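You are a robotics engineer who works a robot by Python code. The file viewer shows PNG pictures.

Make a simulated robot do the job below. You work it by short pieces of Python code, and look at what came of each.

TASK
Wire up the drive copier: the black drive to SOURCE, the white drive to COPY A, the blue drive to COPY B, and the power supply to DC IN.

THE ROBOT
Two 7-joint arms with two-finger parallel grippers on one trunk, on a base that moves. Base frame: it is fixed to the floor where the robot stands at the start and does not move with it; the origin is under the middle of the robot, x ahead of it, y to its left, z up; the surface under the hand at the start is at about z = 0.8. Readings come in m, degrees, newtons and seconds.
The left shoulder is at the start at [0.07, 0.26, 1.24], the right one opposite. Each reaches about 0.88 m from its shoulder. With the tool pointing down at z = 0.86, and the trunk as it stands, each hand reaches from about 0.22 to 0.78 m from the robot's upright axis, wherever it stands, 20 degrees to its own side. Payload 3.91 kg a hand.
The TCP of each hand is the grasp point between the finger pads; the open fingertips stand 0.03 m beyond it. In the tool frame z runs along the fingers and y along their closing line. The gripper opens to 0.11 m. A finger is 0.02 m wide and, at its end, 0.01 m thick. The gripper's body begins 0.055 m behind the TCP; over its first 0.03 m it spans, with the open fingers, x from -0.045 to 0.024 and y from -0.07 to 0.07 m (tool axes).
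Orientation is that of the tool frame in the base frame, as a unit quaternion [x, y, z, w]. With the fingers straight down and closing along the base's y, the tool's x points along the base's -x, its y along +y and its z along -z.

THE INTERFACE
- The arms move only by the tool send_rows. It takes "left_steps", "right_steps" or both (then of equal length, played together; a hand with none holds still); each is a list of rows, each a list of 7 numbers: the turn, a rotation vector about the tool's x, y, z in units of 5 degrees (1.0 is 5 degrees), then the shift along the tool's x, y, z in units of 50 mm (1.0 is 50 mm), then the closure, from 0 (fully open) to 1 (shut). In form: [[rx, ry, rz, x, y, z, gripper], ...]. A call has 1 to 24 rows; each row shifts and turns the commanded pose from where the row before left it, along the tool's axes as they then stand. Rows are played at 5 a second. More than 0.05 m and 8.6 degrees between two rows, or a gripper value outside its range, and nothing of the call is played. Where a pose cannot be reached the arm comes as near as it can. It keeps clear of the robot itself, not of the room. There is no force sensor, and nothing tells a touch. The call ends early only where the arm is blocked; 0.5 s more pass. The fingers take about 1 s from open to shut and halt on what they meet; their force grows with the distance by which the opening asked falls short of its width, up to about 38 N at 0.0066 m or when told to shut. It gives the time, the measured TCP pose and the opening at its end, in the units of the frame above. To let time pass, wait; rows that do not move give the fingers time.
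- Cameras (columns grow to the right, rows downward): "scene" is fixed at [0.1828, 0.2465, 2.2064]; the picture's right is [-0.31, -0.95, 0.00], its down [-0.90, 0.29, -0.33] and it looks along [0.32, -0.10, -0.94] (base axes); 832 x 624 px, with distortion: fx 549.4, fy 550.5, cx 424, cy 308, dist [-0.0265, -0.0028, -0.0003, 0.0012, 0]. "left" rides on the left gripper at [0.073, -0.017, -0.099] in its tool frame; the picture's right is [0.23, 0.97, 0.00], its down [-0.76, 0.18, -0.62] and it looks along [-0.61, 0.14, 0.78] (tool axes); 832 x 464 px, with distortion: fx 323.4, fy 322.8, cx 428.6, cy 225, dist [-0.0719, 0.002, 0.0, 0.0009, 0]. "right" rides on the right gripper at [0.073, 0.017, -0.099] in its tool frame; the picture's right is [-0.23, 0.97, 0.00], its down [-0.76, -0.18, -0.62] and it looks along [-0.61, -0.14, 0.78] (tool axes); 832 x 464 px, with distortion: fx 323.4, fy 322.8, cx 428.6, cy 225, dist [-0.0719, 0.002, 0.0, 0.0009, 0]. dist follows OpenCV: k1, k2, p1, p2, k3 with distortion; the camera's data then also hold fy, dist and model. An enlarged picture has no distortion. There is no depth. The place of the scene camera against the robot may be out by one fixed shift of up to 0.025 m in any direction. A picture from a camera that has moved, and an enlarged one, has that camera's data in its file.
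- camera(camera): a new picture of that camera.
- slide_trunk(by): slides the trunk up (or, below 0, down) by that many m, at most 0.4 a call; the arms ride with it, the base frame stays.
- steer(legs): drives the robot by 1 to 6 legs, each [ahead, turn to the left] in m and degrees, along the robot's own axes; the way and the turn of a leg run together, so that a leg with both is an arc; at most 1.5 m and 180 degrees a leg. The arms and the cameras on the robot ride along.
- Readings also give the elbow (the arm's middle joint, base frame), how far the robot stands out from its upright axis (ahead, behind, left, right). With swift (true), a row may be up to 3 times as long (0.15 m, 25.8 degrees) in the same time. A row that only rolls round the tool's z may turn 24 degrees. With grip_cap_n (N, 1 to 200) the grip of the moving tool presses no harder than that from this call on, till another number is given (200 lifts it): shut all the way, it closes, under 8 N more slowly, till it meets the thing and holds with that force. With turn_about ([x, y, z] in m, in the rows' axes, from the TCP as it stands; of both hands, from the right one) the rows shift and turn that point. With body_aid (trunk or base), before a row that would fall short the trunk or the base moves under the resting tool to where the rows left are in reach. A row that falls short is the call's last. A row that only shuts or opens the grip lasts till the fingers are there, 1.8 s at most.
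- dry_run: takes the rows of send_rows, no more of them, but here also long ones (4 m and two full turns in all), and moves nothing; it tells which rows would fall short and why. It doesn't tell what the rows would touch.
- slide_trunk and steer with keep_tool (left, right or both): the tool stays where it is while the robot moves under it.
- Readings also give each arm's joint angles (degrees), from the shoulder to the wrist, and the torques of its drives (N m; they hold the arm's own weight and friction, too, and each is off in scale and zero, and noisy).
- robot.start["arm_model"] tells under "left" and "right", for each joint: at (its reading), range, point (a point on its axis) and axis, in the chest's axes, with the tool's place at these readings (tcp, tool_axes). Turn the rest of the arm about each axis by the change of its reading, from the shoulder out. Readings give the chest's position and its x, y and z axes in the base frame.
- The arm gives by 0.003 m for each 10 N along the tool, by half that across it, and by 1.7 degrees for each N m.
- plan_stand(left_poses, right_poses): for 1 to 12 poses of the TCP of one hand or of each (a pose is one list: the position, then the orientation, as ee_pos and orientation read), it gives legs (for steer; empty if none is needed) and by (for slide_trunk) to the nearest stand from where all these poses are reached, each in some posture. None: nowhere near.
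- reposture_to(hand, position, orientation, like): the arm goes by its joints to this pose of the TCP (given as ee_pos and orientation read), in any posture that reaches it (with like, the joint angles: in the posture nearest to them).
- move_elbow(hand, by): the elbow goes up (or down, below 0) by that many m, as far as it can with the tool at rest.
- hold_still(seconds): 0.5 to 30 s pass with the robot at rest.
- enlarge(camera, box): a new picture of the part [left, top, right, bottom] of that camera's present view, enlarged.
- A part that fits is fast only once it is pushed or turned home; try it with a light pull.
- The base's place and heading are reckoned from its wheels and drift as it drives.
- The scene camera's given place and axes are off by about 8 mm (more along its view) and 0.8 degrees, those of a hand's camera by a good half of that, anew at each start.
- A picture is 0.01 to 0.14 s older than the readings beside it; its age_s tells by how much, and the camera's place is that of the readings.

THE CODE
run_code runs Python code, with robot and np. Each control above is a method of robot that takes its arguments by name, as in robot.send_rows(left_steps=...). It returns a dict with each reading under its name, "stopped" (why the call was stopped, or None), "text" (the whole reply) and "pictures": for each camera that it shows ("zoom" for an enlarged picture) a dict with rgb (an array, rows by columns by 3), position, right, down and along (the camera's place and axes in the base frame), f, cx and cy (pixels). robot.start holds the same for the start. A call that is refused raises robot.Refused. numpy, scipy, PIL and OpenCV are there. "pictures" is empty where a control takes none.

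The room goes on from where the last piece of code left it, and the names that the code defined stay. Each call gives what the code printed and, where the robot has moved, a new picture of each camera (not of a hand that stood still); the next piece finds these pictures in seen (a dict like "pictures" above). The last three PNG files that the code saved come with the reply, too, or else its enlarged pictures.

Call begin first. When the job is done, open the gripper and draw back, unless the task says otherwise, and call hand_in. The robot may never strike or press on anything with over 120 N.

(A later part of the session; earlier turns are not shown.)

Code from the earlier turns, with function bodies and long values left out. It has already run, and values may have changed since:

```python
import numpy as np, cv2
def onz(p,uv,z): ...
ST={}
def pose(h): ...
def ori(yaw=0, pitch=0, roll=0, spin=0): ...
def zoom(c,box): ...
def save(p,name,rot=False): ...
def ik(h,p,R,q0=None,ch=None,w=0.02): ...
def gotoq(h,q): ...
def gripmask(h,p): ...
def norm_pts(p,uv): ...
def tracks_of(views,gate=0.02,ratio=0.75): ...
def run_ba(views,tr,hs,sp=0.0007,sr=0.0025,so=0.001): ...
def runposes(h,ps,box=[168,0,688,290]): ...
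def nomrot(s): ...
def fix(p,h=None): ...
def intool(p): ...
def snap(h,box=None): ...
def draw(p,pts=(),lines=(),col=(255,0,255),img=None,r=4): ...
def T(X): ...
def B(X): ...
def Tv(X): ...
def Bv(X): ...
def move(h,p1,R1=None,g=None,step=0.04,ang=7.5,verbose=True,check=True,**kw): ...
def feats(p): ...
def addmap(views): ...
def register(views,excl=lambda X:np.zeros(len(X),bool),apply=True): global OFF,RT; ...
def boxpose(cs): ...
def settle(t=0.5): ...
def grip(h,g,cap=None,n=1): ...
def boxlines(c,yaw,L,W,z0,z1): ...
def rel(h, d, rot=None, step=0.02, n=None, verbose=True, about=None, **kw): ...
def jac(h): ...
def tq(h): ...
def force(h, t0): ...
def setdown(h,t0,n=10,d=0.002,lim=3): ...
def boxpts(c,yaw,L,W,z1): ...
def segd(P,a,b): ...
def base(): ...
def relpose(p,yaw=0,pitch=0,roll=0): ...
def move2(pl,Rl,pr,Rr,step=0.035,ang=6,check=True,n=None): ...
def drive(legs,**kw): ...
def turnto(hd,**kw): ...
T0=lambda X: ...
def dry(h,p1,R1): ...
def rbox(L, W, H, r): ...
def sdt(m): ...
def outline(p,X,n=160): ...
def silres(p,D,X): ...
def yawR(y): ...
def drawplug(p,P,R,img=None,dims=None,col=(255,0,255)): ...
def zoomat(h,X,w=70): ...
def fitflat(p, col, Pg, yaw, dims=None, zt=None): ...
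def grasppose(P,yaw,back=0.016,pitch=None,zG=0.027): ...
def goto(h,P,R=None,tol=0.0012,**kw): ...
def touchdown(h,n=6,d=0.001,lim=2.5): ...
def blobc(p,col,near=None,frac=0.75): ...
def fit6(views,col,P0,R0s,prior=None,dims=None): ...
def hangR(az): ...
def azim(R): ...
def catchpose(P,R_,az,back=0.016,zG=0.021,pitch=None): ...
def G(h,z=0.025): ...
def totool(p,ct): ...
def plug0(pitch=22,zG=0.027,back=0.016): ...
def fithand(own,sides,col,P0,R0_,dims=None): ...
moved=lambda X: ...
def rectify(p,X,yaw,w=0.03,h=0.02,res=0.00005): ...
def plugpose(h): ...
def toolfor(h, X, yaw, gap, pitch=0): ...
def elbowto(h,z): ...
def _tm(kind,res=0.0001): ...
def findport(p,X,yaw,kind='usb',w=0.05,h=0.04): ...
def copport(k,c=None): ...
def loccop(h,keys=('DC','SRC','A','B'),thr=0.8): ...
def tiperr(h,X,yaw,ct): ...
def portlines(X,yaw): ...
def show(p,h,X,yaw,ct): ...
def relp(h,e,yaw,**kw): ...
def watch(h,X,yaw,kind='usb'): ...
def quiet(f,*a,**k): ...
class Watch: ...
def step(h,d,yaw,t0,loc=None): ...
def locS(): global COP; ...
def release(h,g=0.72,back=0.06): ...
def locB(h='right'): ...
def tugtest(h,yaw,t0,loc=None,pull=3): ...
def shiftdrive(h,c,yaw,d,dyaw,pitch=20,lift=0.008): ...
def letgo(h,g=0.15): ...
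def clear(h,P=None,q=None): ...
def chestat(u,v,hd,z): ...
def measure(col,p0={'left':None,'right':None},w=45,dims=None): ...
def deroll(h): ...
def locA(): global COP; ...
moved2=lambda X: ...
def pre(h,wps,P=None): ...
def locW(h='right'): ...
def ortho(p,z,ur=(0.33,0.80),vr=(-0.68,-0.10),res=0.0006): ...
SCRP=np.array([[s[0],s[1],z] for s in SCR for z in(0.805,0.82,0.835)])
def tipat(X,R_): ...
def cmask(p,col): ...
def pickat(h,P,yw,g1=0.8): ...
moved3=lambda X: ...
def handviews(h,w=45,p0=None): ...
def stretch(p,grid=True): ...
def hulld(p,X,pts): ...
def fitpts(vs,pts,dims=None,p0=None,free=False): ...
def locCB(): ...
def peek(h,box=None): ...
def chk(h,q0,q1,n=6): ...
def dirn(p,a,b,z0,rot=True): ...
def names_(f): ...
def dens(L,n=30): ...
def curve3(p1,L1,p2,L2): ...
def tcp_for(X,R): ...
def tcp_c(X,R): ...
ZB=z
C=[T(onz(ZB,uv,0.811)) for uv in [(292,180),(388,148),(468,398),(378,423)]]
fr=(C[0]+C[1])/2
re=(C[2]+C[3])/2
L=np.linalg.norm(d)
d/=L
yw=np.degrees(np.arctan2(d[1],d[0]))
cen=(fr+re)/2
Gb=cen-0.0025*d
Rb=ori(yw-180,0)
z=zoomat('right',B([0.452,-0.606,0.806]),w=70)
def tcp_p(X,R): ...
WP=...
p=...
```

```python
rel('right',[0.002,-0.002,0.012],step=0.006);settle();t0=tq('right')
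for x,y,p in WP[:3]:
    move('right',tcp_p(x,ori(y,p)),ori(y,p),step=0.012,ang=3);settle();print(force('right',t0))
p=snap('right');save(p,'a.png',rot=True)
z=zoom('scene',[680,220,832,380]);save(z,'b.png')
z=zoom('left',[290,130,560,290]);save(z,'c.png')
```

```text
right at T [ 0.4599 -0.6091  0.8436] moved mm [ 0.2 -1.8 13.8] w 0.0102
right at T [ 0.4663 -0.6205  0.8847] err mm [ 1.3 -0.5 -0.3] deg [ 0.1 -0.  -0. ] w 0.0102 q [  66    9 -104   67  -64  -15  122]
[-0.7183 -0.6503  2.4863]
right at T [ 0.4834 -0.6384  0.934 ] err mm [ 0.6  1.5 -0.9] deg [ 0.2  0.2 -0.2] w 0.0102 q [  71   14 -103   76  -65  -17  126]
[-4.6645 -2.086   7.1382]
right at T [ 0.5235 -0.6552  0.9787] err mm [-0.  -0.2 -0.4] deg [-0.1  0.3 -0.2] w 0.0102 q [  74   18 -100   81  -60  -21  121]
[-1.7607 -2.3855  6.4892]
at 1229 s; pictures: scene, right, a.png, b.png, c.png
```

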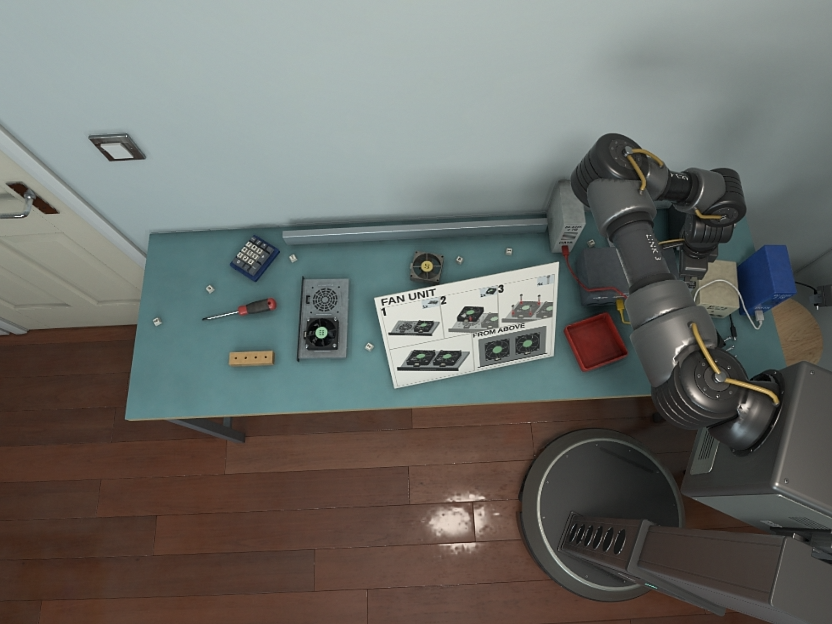

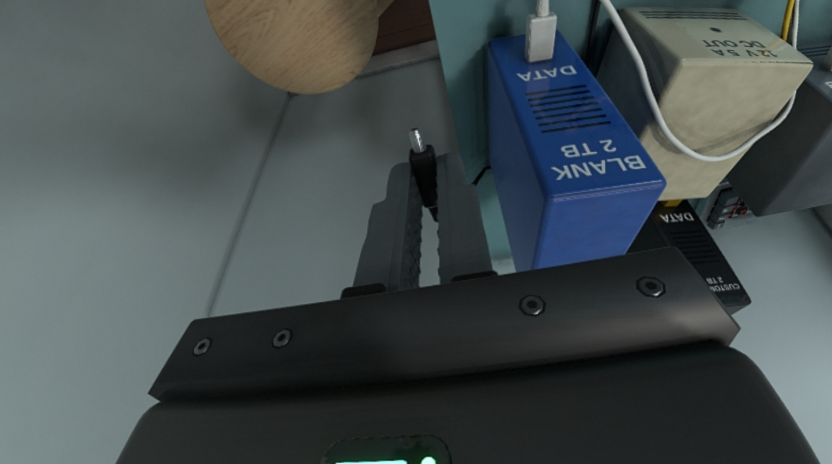

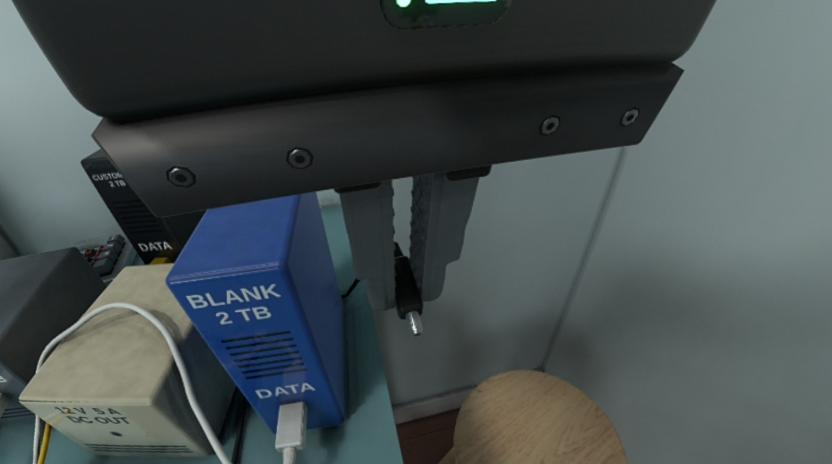

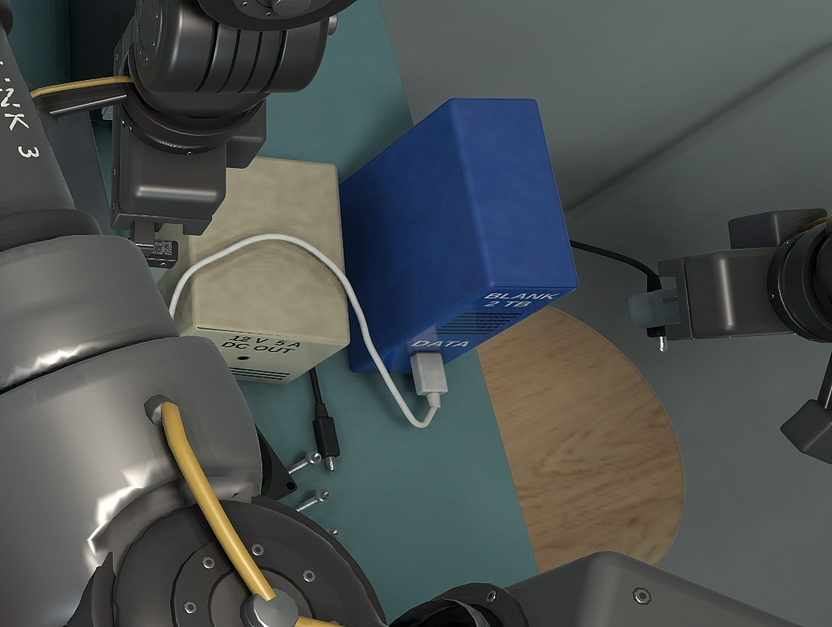

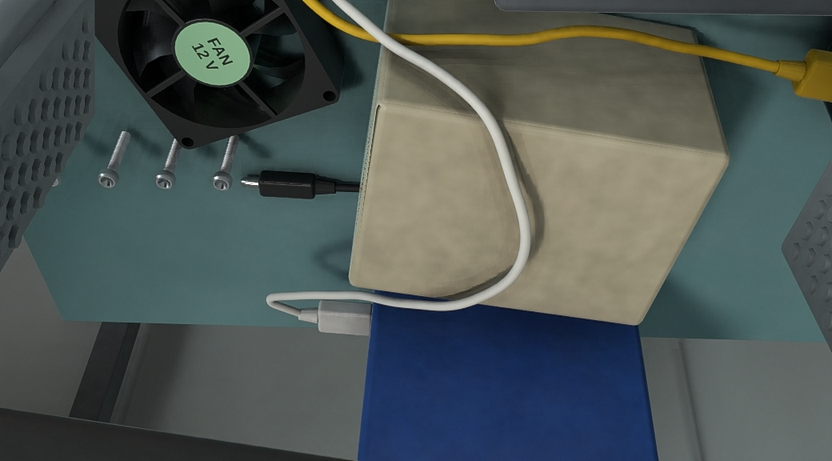

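```python
for x,y,p in [([0.60,-0.655,0.99],0,25),([0.70,-0.645,1.005],0,30)]:
    move('right',tcp_p(x,ori(y,p)),ori(y,p),step=0.012,ang=3);settle();print(force('right',t0))
z=zoom('scene',[680,180,832,380]);save(z,'b.png')
z=zoom('left',[290,130,600,310]);save(z,'c.png')
```

```text
right at T [ 0.5877 -0.6549  1.0146] err mm [-1.7  0.1  1.9] deg [-0.2 -0.3 -0. ] w 0.0102 q [ 76  16 -99  77 -52 -23 116]
[ 0.073  -2.1832  5.8679]
right at T [ 0.688  -0.6429  1.0256] err mm [ 0.5  2.1 -1.1] deg [ 0.  -0.1  0.1] w 0.0102 q [  77    2 -100   49  -45  -12  105]
[ 1.4539 -2.2335  6.2123]
at 1234 s; pictures: scene, right, b.png, c.png
```

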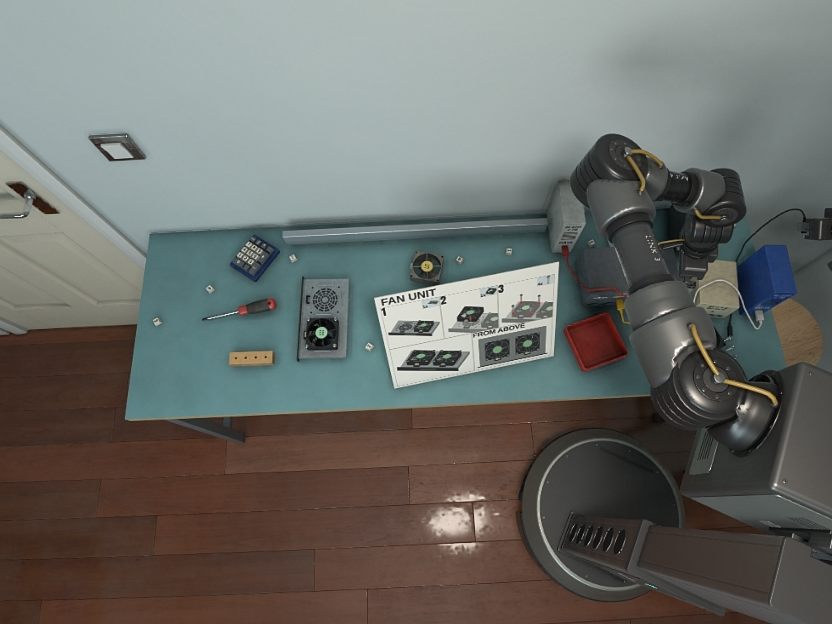

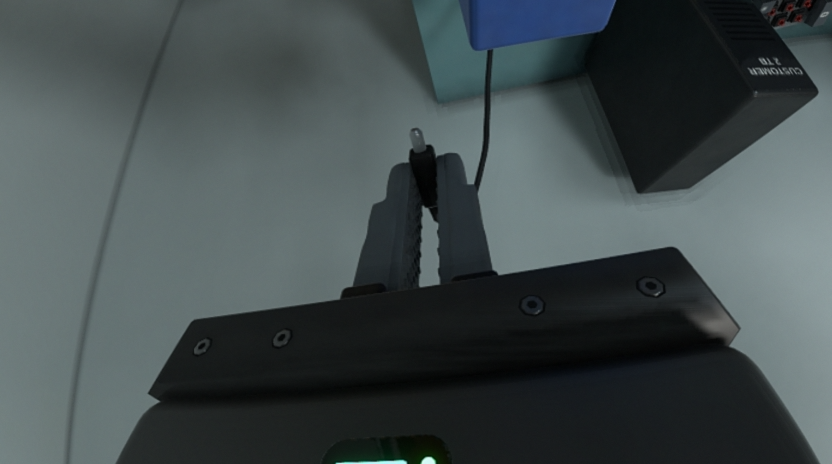

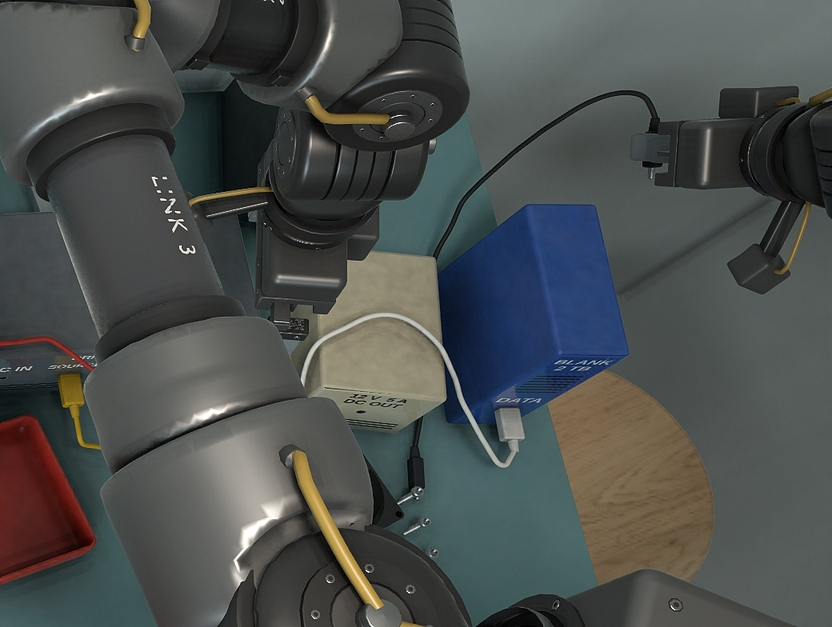

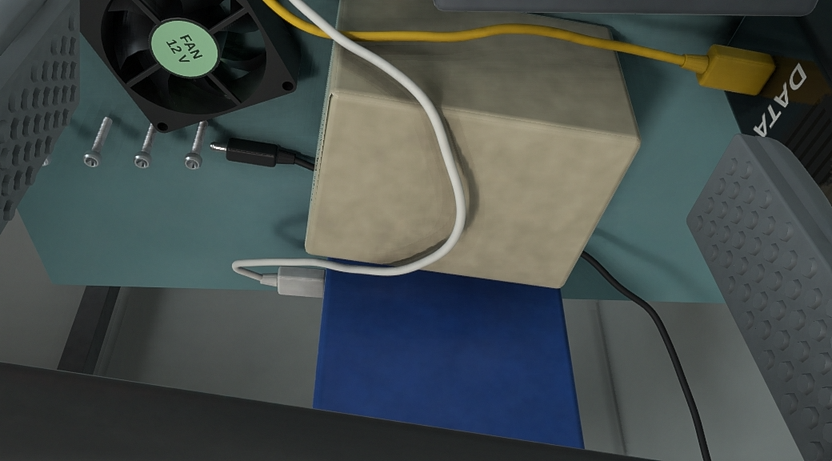

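```python
z=snap('left',[340,165,420,209]);save(stretch(z),'a.png');ZL=z
z=zoom('scene',[710,305,760,365]);save(stretch(z),'b.png');ZS=z
```

```text
at 1234 s; pictures: a.png, b.png
```

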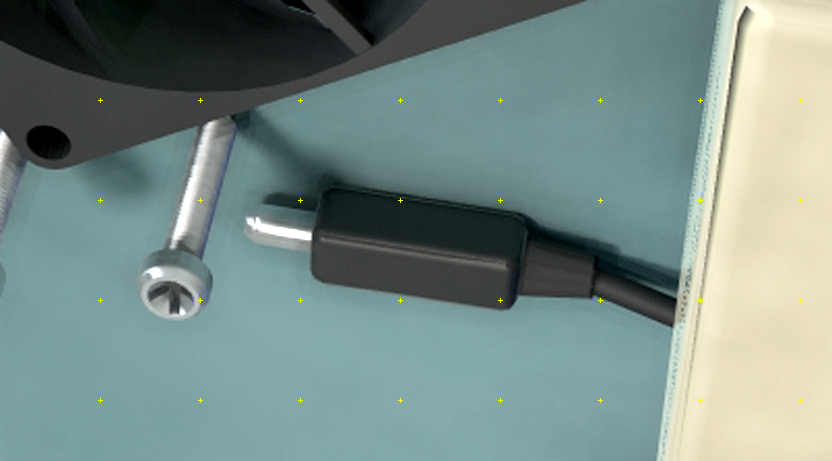

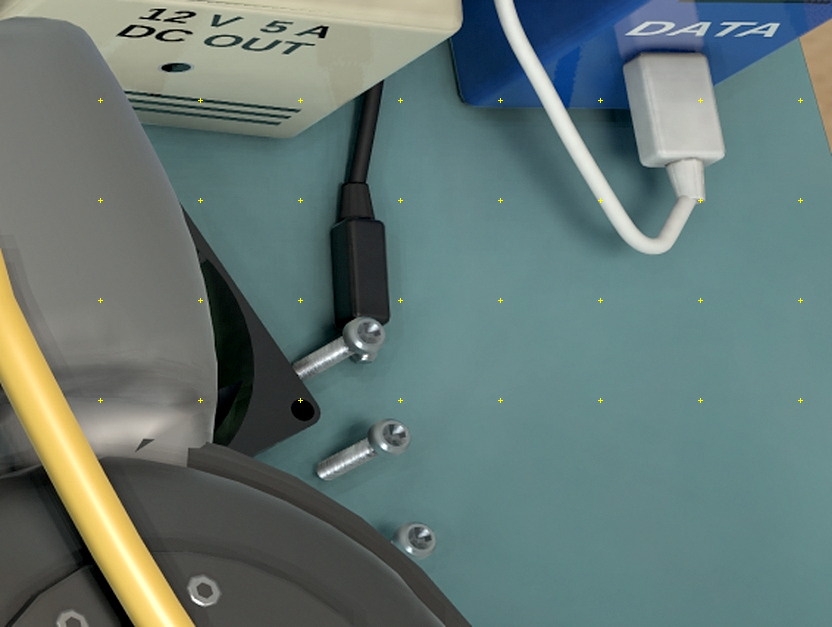

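```python
print(T(onz(ZL,(245,225),0.806)),T(onz(ZL,(595,278),0.806)),T(onz(ZL,(172,298),0.835)))
ims=[]
for x,y,p in [([0.705,-0.635,1.025],0,30),([0.71,-0.62,1.05],0,31),([0.71,-0.60,1.075],0,32)]:
    move('right',tcp_p(x,ori(y,p)),ori(y,p),step=0.008,ang=3);settle();print(force('right',t0))
    ims.append(snap('left',[320,150,480,239])['rgb'])
save(np.concatenate([cv2.resize(i,None,fx=0.6,fy=0.6) for i in ims],0),'a.png')
z=zoom('scene',[680,180,832,380]);save(z,'b.png')
```

```text
[ 0.4806 -0.5123  0.806 ] [ 0.527  -0.5207  0.806 ] [ 0.4784 -0.4991  0.835 ]
right at T [ 0.6923 -0.6365  1.0466] err mm [-0.2 -1.5 -0.1] deg [0.2 0.2 0.1] w 0.0102 q [ 78   1 -99  49 -47 -12 106]
[ 1.2992 -2.9536  6.5126]
right at T [ 0.6972 -0.6191  1.0715] err mm [0.1 0.9 0.1] deg [-0.  -0.1 -0.2] w 0.0102 q [ 80   1 -97  52 -49 -15 109]
[ 1.5631 -2.3741  6.3486]
right at T [ 0.6958 -0.6016  1.0965] err mm [-1.  -1.6  0.3] deg [-0.1 -0.2 -0.1] w 0.0102 q [ 82   1 -95  57 -51 -18 112]
[ 1.7034 -2.493   6.3254]
at 1239 s; pictures: scene, right, a.png, b.png
```

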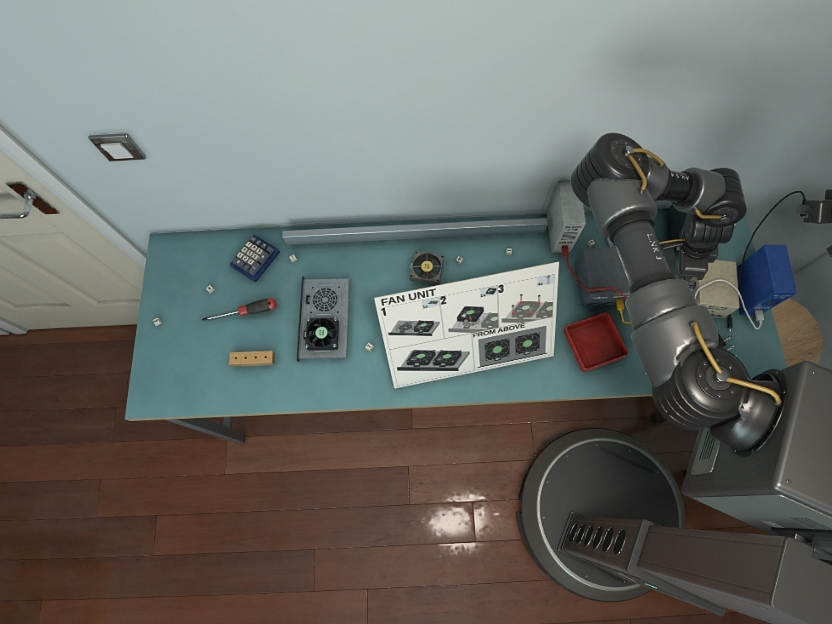

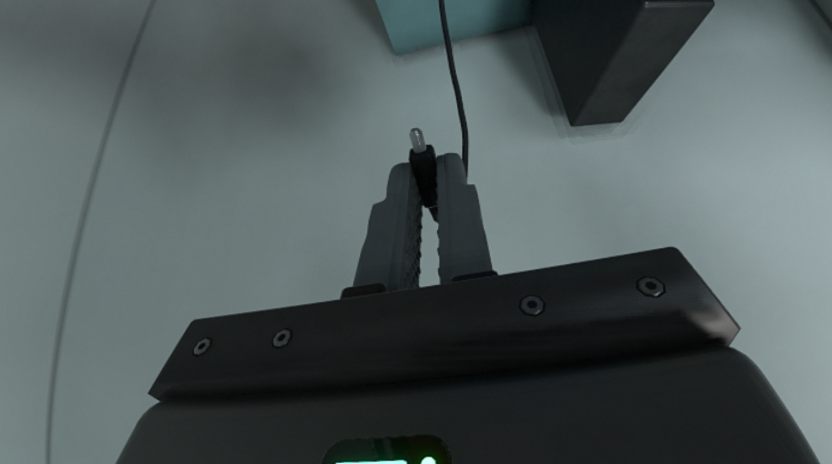

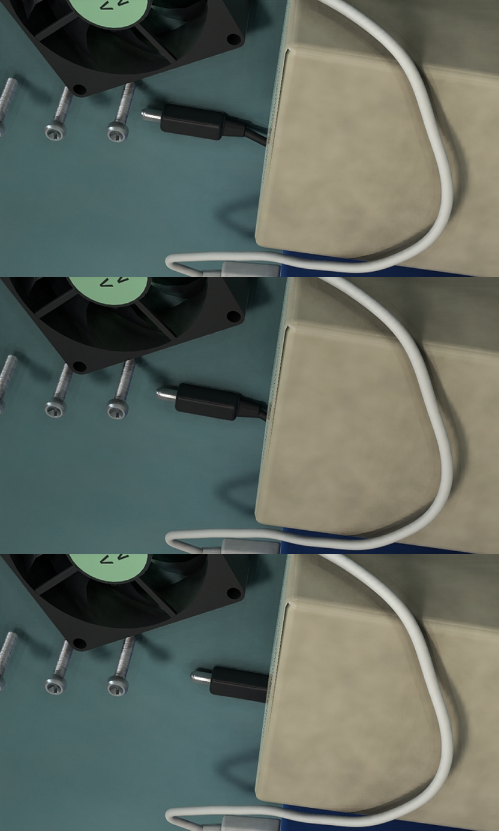

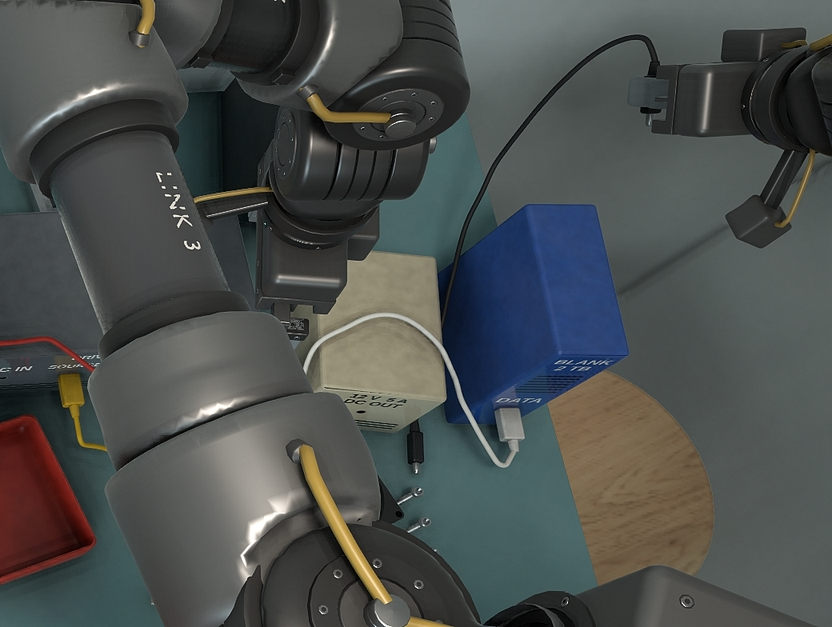

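```python
ims=[]
for x,y,p in [([0.715,-0.57,1.11],0,34),([0.72,-0.555,1.145],0,38),([0.72,-0.55,1.18],0,42)]:
    move('right',tcp_p(x,ori(y,p)),ori(y,p),step=0.008,ang=3);settle();print(force('right',t0))
    ims.append(zoom('scene',[700,230,800,340])['rgb'])
save(np.concatenate([cv2.resize(i,None,fx=0.6,fy=0.6) for i in ims],1),'a.png')
z=zoom('left',[290,130,640,330]);save(z,'c.png')
```

```text
right at T [ 0.7008 -0.571   1.1322] err mm [-0.2 -1.   1.5] deg [-0.1  0.4 -0.1] w 0.0102 q [ 85  -1 -95  60 -54 -20 118]
[ 2.3393 -2.2882  5.968 ]
right at T [ 0.7062 -0.5536  1.1642] err mm [ 1.6  1.4 -0.5] deg [ 0.3 -0.4 -0.1] w 0.0102 q [ 86   0 -92  66 -54 -24 120]
[ 2.0323 -2.1686  6.0959]
right at T [ 0.7016 -0.5502  1.1982] err mm [-1.7 -0.2 -0.4] deg [-0.   0.2 -0.1] w 0.0102 q [ 89   2 -90  71 -55 -27 123]
[ 2.7425 -1.9138  6.0297]
at 1247 s; pictures: scene, right, a.png, c.png
```

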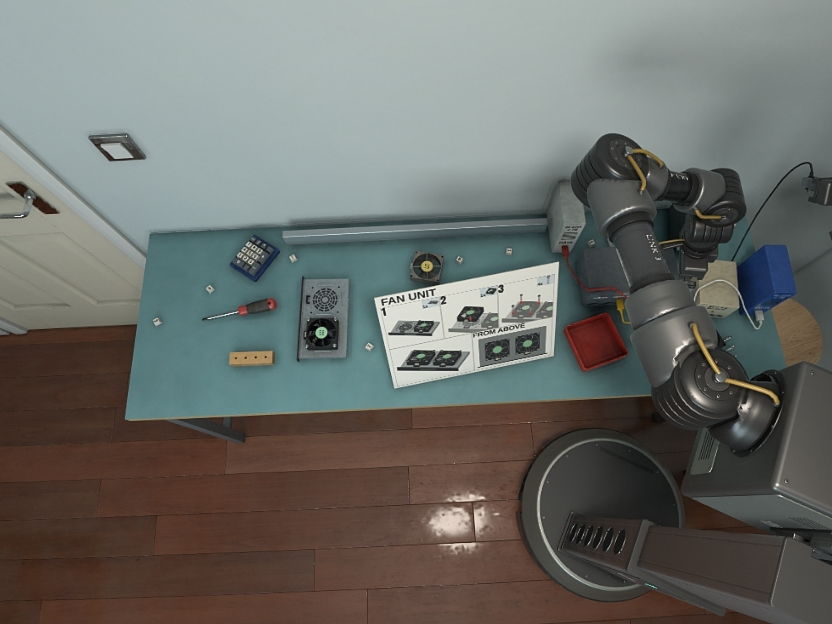

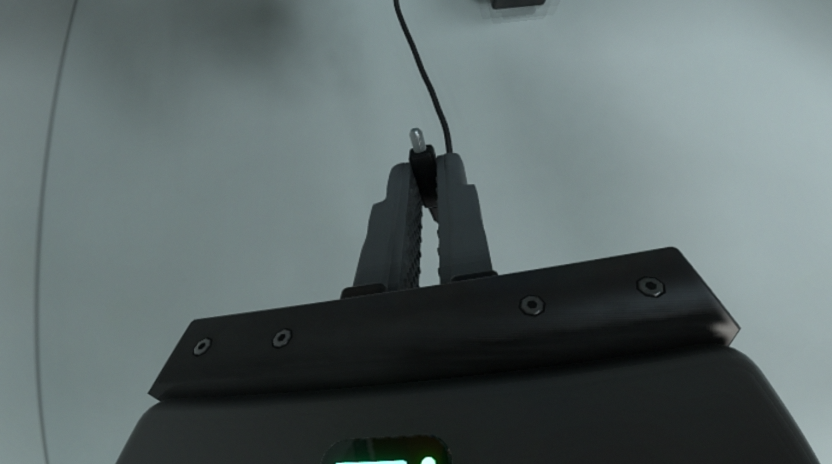

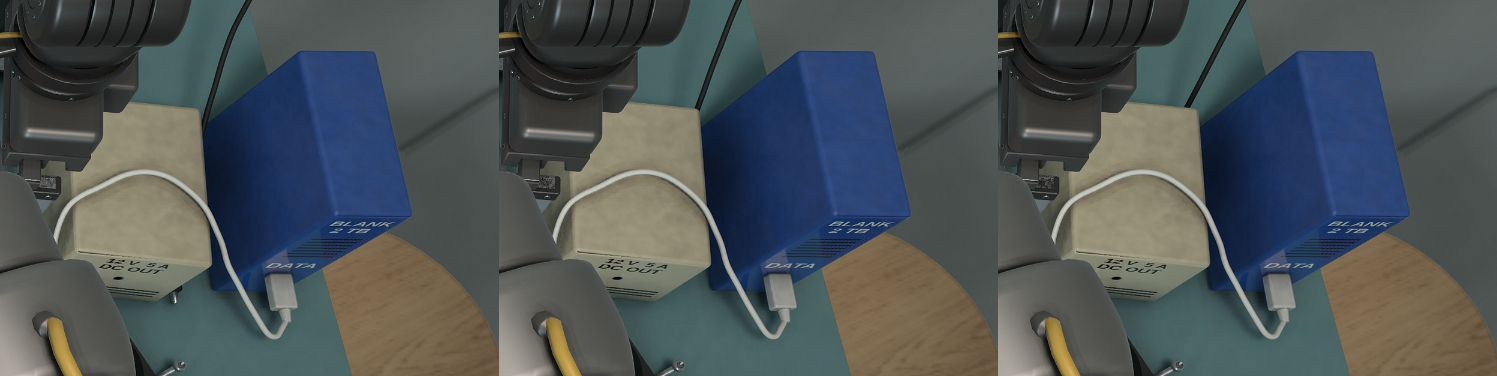

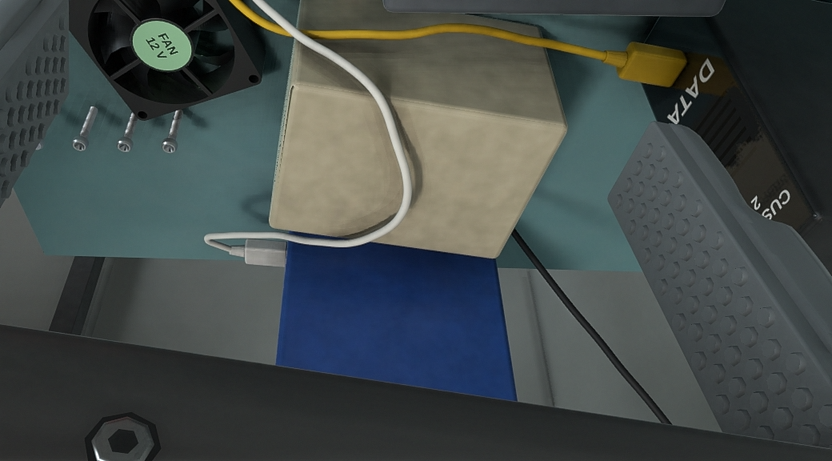

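```python
WP=[([0.72,-0.565,1.22],0,46),([0.72,-0.565,1.26],0,50),([0.715,-0.56,1.30],0,54),([0.71,-0.555,1.36],0,58)]
pre('right',[(tcp_p(x,ori(y,p)),ori(y,p)) for x,y,p in WP])
ims=[]
for x,y,p in WP:
    move('right',tcp_p(x,ori(y,p)),ori(y,p),step=0.008,ang=3);settle();print(force('right',t0))
    ims.append(zoom('scene',[700,210,800,340])['rgb'])
save(np.concatenate([cv2.resize(i,None,fx=0.6,fy=0.6) for i in ims],1),'a.png')
z=zoom('left',[290,130,640,330]);save(z,'c.png')
```

```text
[ 0.702 -0.565  1.237] [ 86   5 -80  75 -58 -33 118] 0.0 26 [ 0.34 -0.73  1.4 ] {'upper': 774, 'fore': 652, 'wrist': 568, 'body': 515, 'cam': 538, 'fing': 560}
[ 0.701 -0.565  1.276] [ 90   6 -80  79 -58 -34 121] 0.0 26 [ 0.33 -0.74  1.42] {'upper': 787, 'fore': 669, 'wrist': 582, 'body': 528, 'cam': 548, 'fing': 571}
[ 0.695 -0.56   1.315] [ 93   8 -81  84 -58 -35 125] 0.0 26 [ 0.33 -0.75  1.44] {'upper': 797, 'fore': 682, 'wrist': 594, 'body': 539, 'cam': 556, 'fing': 580}
[ 0.689 -0.555  1.373] [100   8 -82  87 -59 -34 130] 0.0 25 [ 0.32 -0.75  1.49] {'upper': 809, 'fore': 706, 'wrist': 618, 'body': 563, 'cam': 574, 'fing': 600}
right at T [ 0.7021 -0.5659  1.2381] err mm [ 0.1 -0.9  0.7] deg [-0.2 -0.2  0.4] w 0.0102 q [ 90   5 -89  76 -53 -30 122]
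[ 2.8905 -2.2165  6.5855]
right at T [ 0.7    -0.5651  1.2767] err mm [-0.8 -0.1  0.6] deg [0.1 0.2 0. ] w 0.0102 q [ 92   6 -86  80 -55 -32 123]
[ 3.7241 -2.1386  5.9168]
right at T [ 0.694  -0.5607  1.3134] err mm [-0.7 -0.7 -1.3] deg [-0.1 -0.1 -0. ] w 0.0102 q [ 93   8 -84  85 -56 -35 126]
[ 2.7888 -2.7372  6.7377]
right at T [ 0.6889 -0.5541  1.3735] err mm [0.1 0.9 0.3] deg [0.1 0.1 0.1] w 0.0102 q [ 97   8 -80  87 -60 -36 128]
[ 4.4534 -3.0143  5.3164]
at 1257 s; pictures: scene, right, a.png, c.png
```

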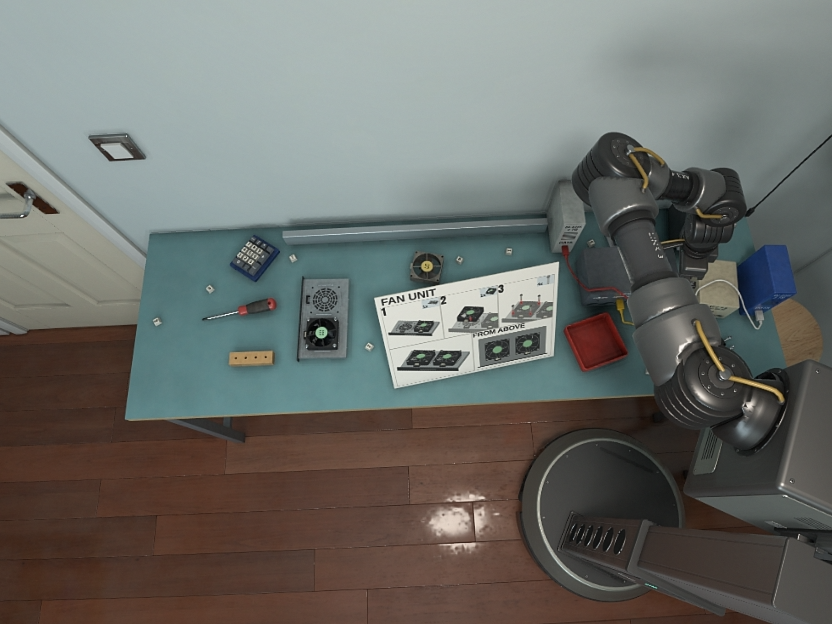

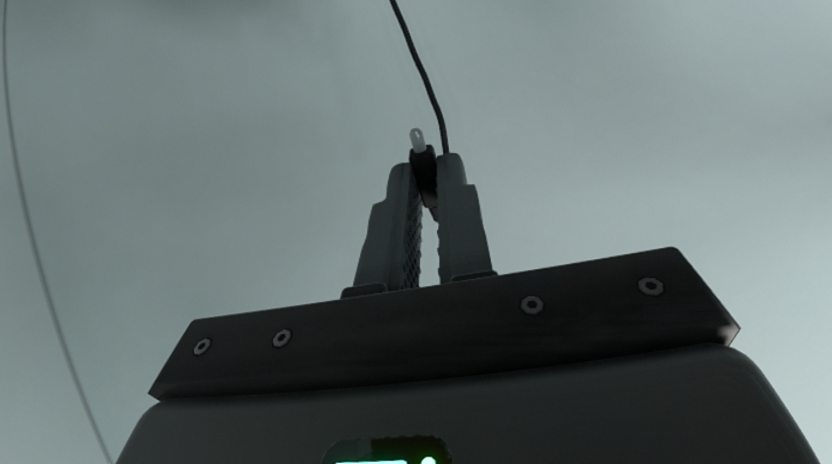

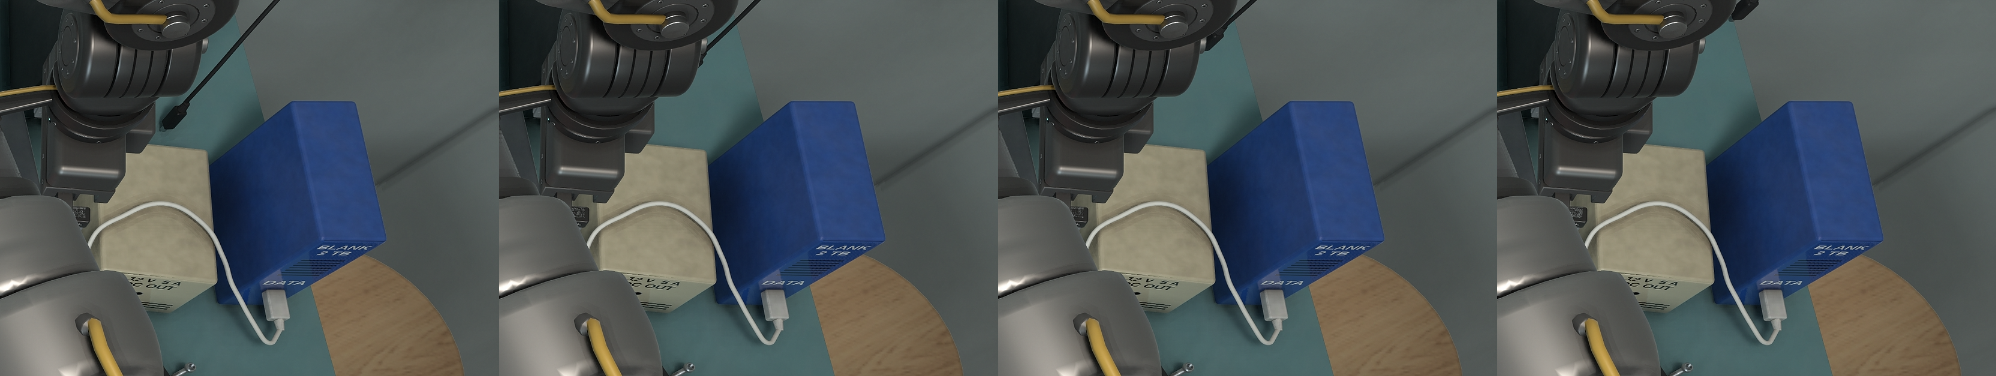

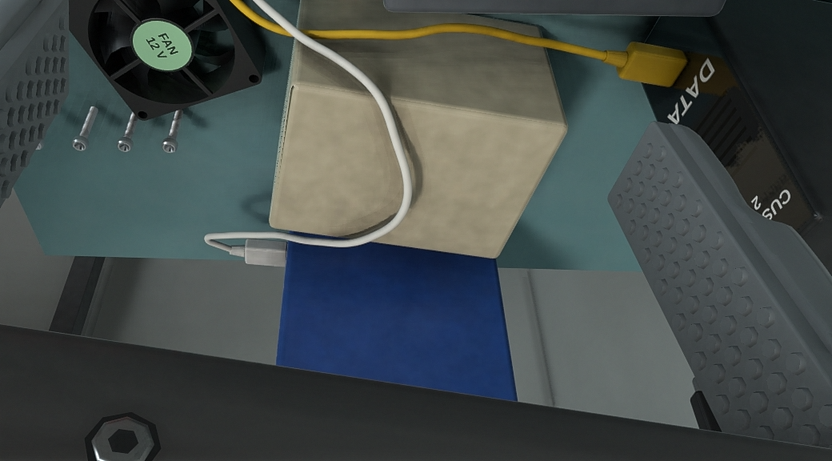

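```python
WP=[([0.69,-0.56,1.46],-3,60),([0.64,-0.60,1.56],-8,62)]
pre('right',[(tcp_p(x,ori(y,p)),ori(y,p)) for x,y,p in WP]+[(tcp_p([0.50,-0.56,1.58],ori(-20,62)),ori(-20,62)),(tcp_p([0.50,-0.56,1.58],ori(0,62)),ori(0,62))])
print()
WL=[([0.56,-0.32,1.16],ori(-120,5)),([0.55,-0.34,1.18],ori(-170,0)),([0.54,-0.38,1.17],ori(-220,-20)),([0.53,-0.42,1.15],ori(-250,-45)),([0.53,-0.45,1.13],ori(-258,-68)),([0.54,-0.53,1.11],ori(-258,-68))]
pre('left',[(B(x),R) for x,R in WL])
print(np.abs(ori(-258,-68)-ori(-78,68,0,180)).max())
```

```text
[ 0.668 -0.559  1.472] [115   9 -88  88 -62 -25 143] 0.0 22 [ 0.3  -0.73  1.59] {'upper': 827, 'fore': 759, 'wrist': 676, 'body': 623, 'cam': 625, 'fing': 655}
[ 0.618 -0.597  1.572] [130  14 -93  92 -65 -15 152] 0.0 19 [ 0.23 -0.74  1.67] {'upper': 828, 'fore': 839, 'wrist': 767, 'body': 715, 'cam': 711, 'fing': 745}
[ 0.479 -0.552  1.592] [143  14 -86 106 -84  -4 172] 4.8 0 [ 0.17 -0.71  1.73] {'upper': 828, 'fore': 865, 'wrist': 794, 'body': 737, 'cam': 741, 'fing': 757}
[ 0.478 -0.56   1.592] [144  25 -91 120 -65  -7 168] 0.0 4 [ 0.13 -0.76  1.72] {'upper': 828, 'fore': 888, 'wrist': 799, 'body': 735, 'cam': 749, 'fing': 737}

[ 0.56 -0.32  1.16] [ 107   32 -117  121  -63    4   85] 0.0 21 [ 0.62 -0.09  1.51] {'upper': 380, 'fore': 397, 'wrist': 333, 'body': 302, 'cam': 264, 'fing': 295}
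[ 0.55 -0.34  1.18] [ 112   24 -120  121  -63    8   41] 0.0 21 [ 0.61 -0.14  1.55] {'upper': 409, 'fore': 441, 'wrist': 371, 'body': 304, 'cam': 340, 'fing': 278}
[ 0.54 -0.38  1.17] [ 110   19 -120  130  -62  -19    5] 0.0 14 [ 0.61 -0.17  1.54] {'upper': 411, 'fore': 442, 'wrist': 379, 'body': 313, 'cam': 416, 'fing': 323}
[ 0.53 -0.42  1.15] [ 77  39 -93 133 -50 -46 -59] 0.0 11 [ 0.62 -0.05  1.36] {'upper': 232, 'fore': 247, 'wrist': 334, 'body': 306, 'cam': 416, 'fing': 361}
[ 0.53 -0.45  1.13] [  37   43  -67  125  -10  -34 -124] 0.0 19 [0.53 0.03 1.2 ] {'upper': 93, 'fore': 108, 'wrist': 210, 'body': 295, 'cam': 383, 'fing': 378}
[ 0.54 -0.53  1.11] [  48   33  -81  112   -2  -33 -122] 0.0 32 [ 0.56 -0.05  1.21] {'upper': 97, 'fore': 112, 'wrist': 264, 'body': 368, 'cam': 446, 'fing': 453}
3.0878077872387166e-16
at 1257 s; pictures: none, as the robot has not moved
```

```python
for sg in (1,-1):
    W=[(tcp_p([0.69,-0.56,1.46],ori(-3,60)),ori(-3,60))]+[(tcp_p([0.64,-0.58,1.55],ori(-10,60,0,sg*s)),ori(-10,60,0,sg*s)) for s in (30,90,150,180)]+[(tcp_p([0.57,-0.55,1.60],ori(-10,60,0,180)),ori(-10,60,0,180))]
    pre('right',W);print(Tv(ori(-10,60,0,sg*90)[:,0]))
```

```text
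[ 0.668 -0.559  1.472] [115   9 -88  88 -62 -25 143] 0.0 22 [ 0.3  -0.73  1.59] {'upper': 827, 'fore': 759, 'wrist': 676, 'body': 623, 'cam': 625, 'fing': 655}
[ 0.619 -0.576  1.562] [116   8 -68  83 -84 -27 172] 1.82 0 [ 0.29 -0.73  1.61] {'upper': 828, 'fore': 839, 'wrist': 754, 'body': 726, 'cam': 681, 'fing': 736}
[ 0.619 -0.576  1.562] [ 85 -23   7  71 -84 -99 168] 6.8 0 [ 0.38 -0.59  1.43] {'upper': 659, 'fore': 674, 'wrist': 741, 'body': 702, 'cam': 704, 'fing': 742}
[ 0.619 -0.576  1.562] [  81  -11  -37   94   46 -115  137] 0.0 0 [ 0.37 -0.65  1.39] {'upper': 694, 'fore': 697, 'wrist': 704, 'body': 686, 'cam': 784, 'fing': 723}
[ 0.619 -0.576  1.562] [  81  -11  -37   94   46 -115  167] 0.0 0 [ 0.37 -0.65  1.39] {'upper': 694, 'fore': 697, 'wrist': 704, 'body': 682, 'cam': 814, 'fing': 723}
[ 0.549 -0.546  1.612] [  82  -14  -30  100   35 -115  172] 5.76 0 [ 0.38 -0.63  1.41] {'upper': 684, 'fore': 698, 'wrist': 727, 'body': 702, 'cam': 835, 'fing': 740}
[ 0.1736  0.9848 -0.    ]
[ 0.668 -0.559  1.472] [115   9 -88  88 -62 -25 143] 0.0 22 [ 0.3  -0.73  1.59] {'upper': 827, 'fore': 759, 'wrist': 676, 'body': 623, 'cam': 625, 'fing': 655}
[ 0.619 -0.576  1.562] [134   9 -99  91 -63 -12 129] 0.0 21 [ 0.23 -0.71  1.69] {'upper': 828, 'fore': 815, 'wrist': 746, 'body': 689, 'cam': 724, 'fing': 723}
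[ 0.619 -0.576  1.562] [ 136    9 -101   92  -61  -11   70] 0.0 23 [ 0.23 -0.7   1.7 ] {'upper': 828, 'fore': 814, 'wrist': 746, 'body': 685, 'cam': 800, 'fing': 724}
[ 0.619 -0.576  1.562] [ 136    9 -101   92  -61  -11   10] 0.0 23 [ 0.23 -0.7   1.7 ] {'upper': 828, 'fore': 814, 'wrist': 746, 'body': 702, 'cam': 828, 'fing': 729}
[ 0.619 -0.576  1.562] [ 136    9 -101   92  -61  -11  -20] 0.0 23 [ 0.23 -0.7   1.7 ] {'upper': 828, 'fore': 814, 'wrist': 746, 'body': 682, 'cam': 814, 'fing': 723}
[ 0.549 -0.546  1.612] [ 148   11 -100  100  -64   -3  -11] 0.0 20 [ 0.17 -0.68  1.74] {'upper': 828, 'fore': 847, 'wrist': 775, 'body': 707, 'cam': 840, 'fing': 736}
[-0.1736 -0.9848 -0.    ]
at 1257 s; pictures: none, as the robot has not moved
```

```python
move('right',tcp_p([0.70,-0.56,1.47],ori(-3,60)),ori(-3,60),step=0.012,ang=3)
move('right',tcp_p([0.66,-0.58,1.55],ori(-10,58,0,-20)),ori(-10,58,0,-20),step=0.012,ang=4)
for s in (80,130,180):
    R_=ori(-10,55,0,-s);move('right',tcp_p([0.64,-0.58,1.57],R_),R_,step=0.012,ang=6)
settle(1.5)
p=snap('right');save(p,'a.png')
```

```text
right at T [ 0.677  -0.56    1.4838] err mm [-1.4 -1.2  1.3] deg [-0.  -0.3 -0.1] w 0.0102 q [107   7 -73  83 -71 -32 134]
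right at T [ 0.6401 -0.575   1.5618] err mm [ 1.   1.3 -1.4] deg [-0.1  0.4 -0. ] w 0.0102 q [127   7 -86  81 -73 -14 128]
right at T [ 0.6188 -0.5786  1.584 ] err mm [-1.  -2.1 -0.3] deg [ 0.1 -0.3  0.1] w 0.0102 q [136   8 -97  82 -67  -2  73]
right at T [ 0.6206 -0.5758  1.5842] err mm [ 0.8  0.7 -0.1] deg [-0.1  0.3 -0.2] w 0.0102 q [ 141    6 -106   83  -59    3   27]
right at T [ 0.6193 -0.5771  1.586 ] err mm [-0.5 -0.7  1.7] deg [ 0.1 -0.1  0.2] w 0.0102 q [ 146    5 -115   86  -50    7  -18]
at 1272 s; pictures: scene, right, a.png
```

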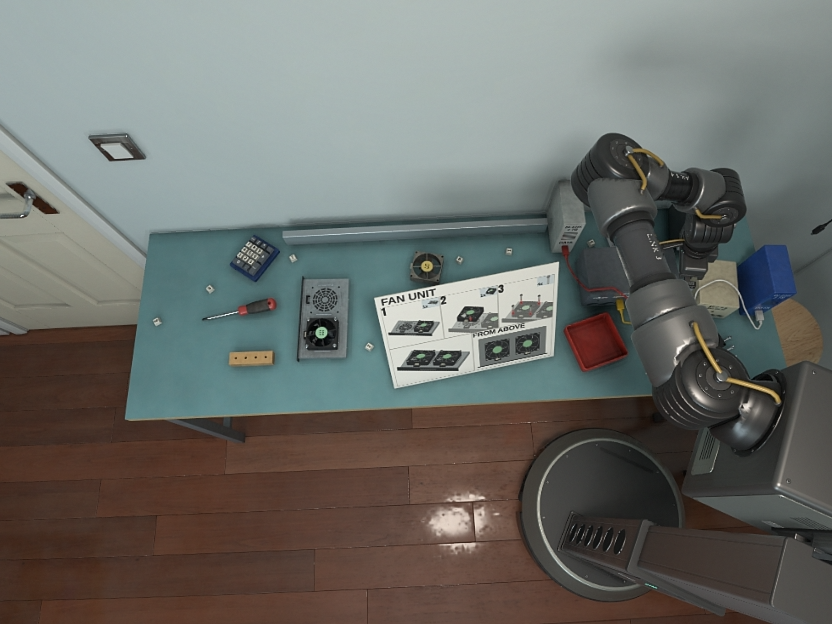

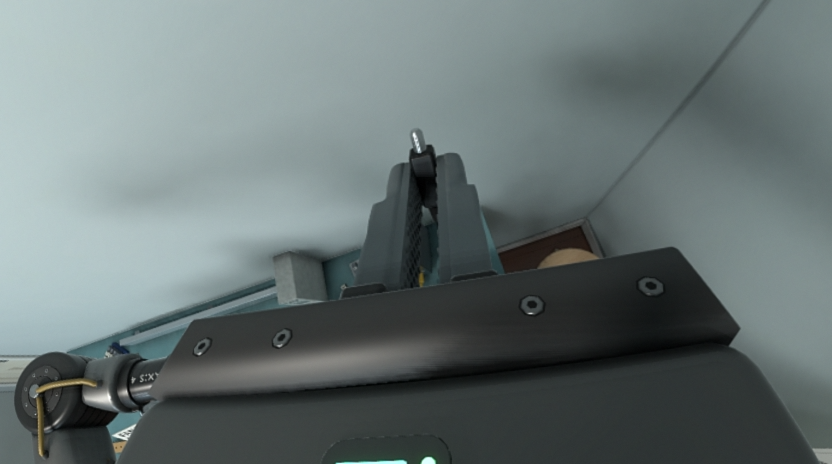

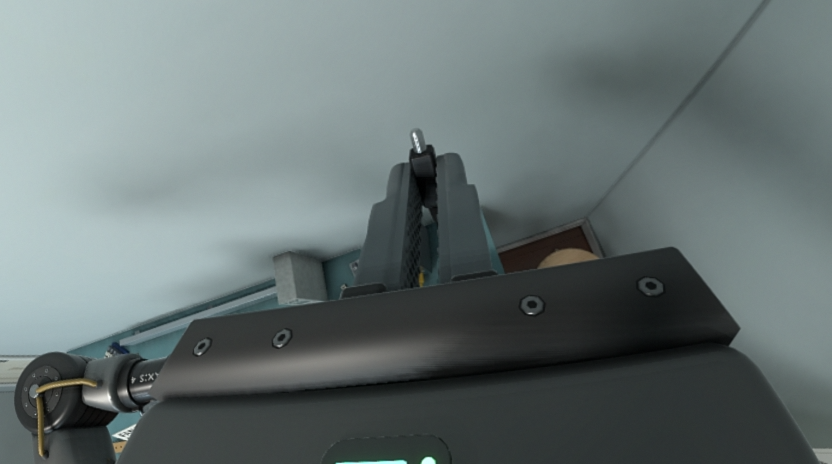

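```python
R_=ori(-10,58,0,180);move('right',tcp_p([0.59,-0.58,1.615],R_),R_,step=0.01,ang=4)
WL=[([0.56,-0.32,1.16],ori(-120,5)),([0.55,-0.34,1.18],ori(-170,0)),([0.54,-0.37,1.18],ori(-220,-20)),([0.53,-0.40,1.17],ori(-250,-45)),([0.53,-0.44,1.15],ori(-255,-68))]
for x,R_ in WL:
    move('left',B(x),R_,step=0.03,ang=7);print(clear('left'),T(np.array(ST['left_elbow'])).round(2))
settle(1.0)
p=snap('left');save(p,'a.png')
```

```text
right at T [ 0.5693 -0.5758  1.6287] err mm [0.2 0.6 0.5] deg [-0.3 -0.1  0.2] w 0.0102 q [ 153   10 -112   93  -53    7  -16]
left at T [ 0.5601 -0.3214  1.1588] err mm [ 0.1 -1.4 -1.2] deg [ 0.1  0.2 -0. ] w 0.1098 q [ 102   34 -107  121  -71    4   84]
{'upper': 352, 'fore': 372, 'wrist': 333, 'body': 302, 'cam': 263, 'fing': 295} [ 0.63 -0.08  1.48]
left at T [ 0.5483 -0.3403  1.1812] err mm [-1.7 -0.3  1.2] deg [ 0.2  0.1 -0.1] w 0.1098 q [ 110   26 -113  121  -69    8   41]
{'upper': 393, 'fore': 427, 'wrist': 373, 'body': 305, 'cam': 341, 'fing': 278} [ 0.61 -0.13  1.53]
left at T [ 0.5417 -0.3705  1.1801] err mm [ 1.7 -0.5  0.1] deg [-0.2 -0.1  0.1] w 0.1098 q [ 109   22 -114  132  -68  -18    6]
{'upper': 397, 'fore': 430, 'wrist': 375, 'body': 307, 'cam': 411, 'fing': 314} [ 0.61 -0.15  1.53]
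left at T [ 0.5295 -0.3978  1.1686] err mm [-0.5  2.2 -1.4] deg [0.1 0.  0.1] w 0.1098 q [  89   41 -105  137  -44  -45  -54]
{'upper': 285, 'fore': 297, 'wrist': 330, 'body': 298, 'cam': 408, 'fing': 347} [ 0.63 -0.04  1.41]
left at T [ 0.5299 -0.4415  1.1514] err mm [-0.1 -1.5  1.4] deg [-0.4 -0.1  0. ] w 0.1098 q [  52   47  -89  129    5  -40 -120]
{'upper': 132, 'fore': 144, 'wrist': 218, 'body': 292, 'cam': 385, 'fing': 371} [0.57 0.03 1.26]
at 1285 s; pictures: scene, right, left, a.png
```

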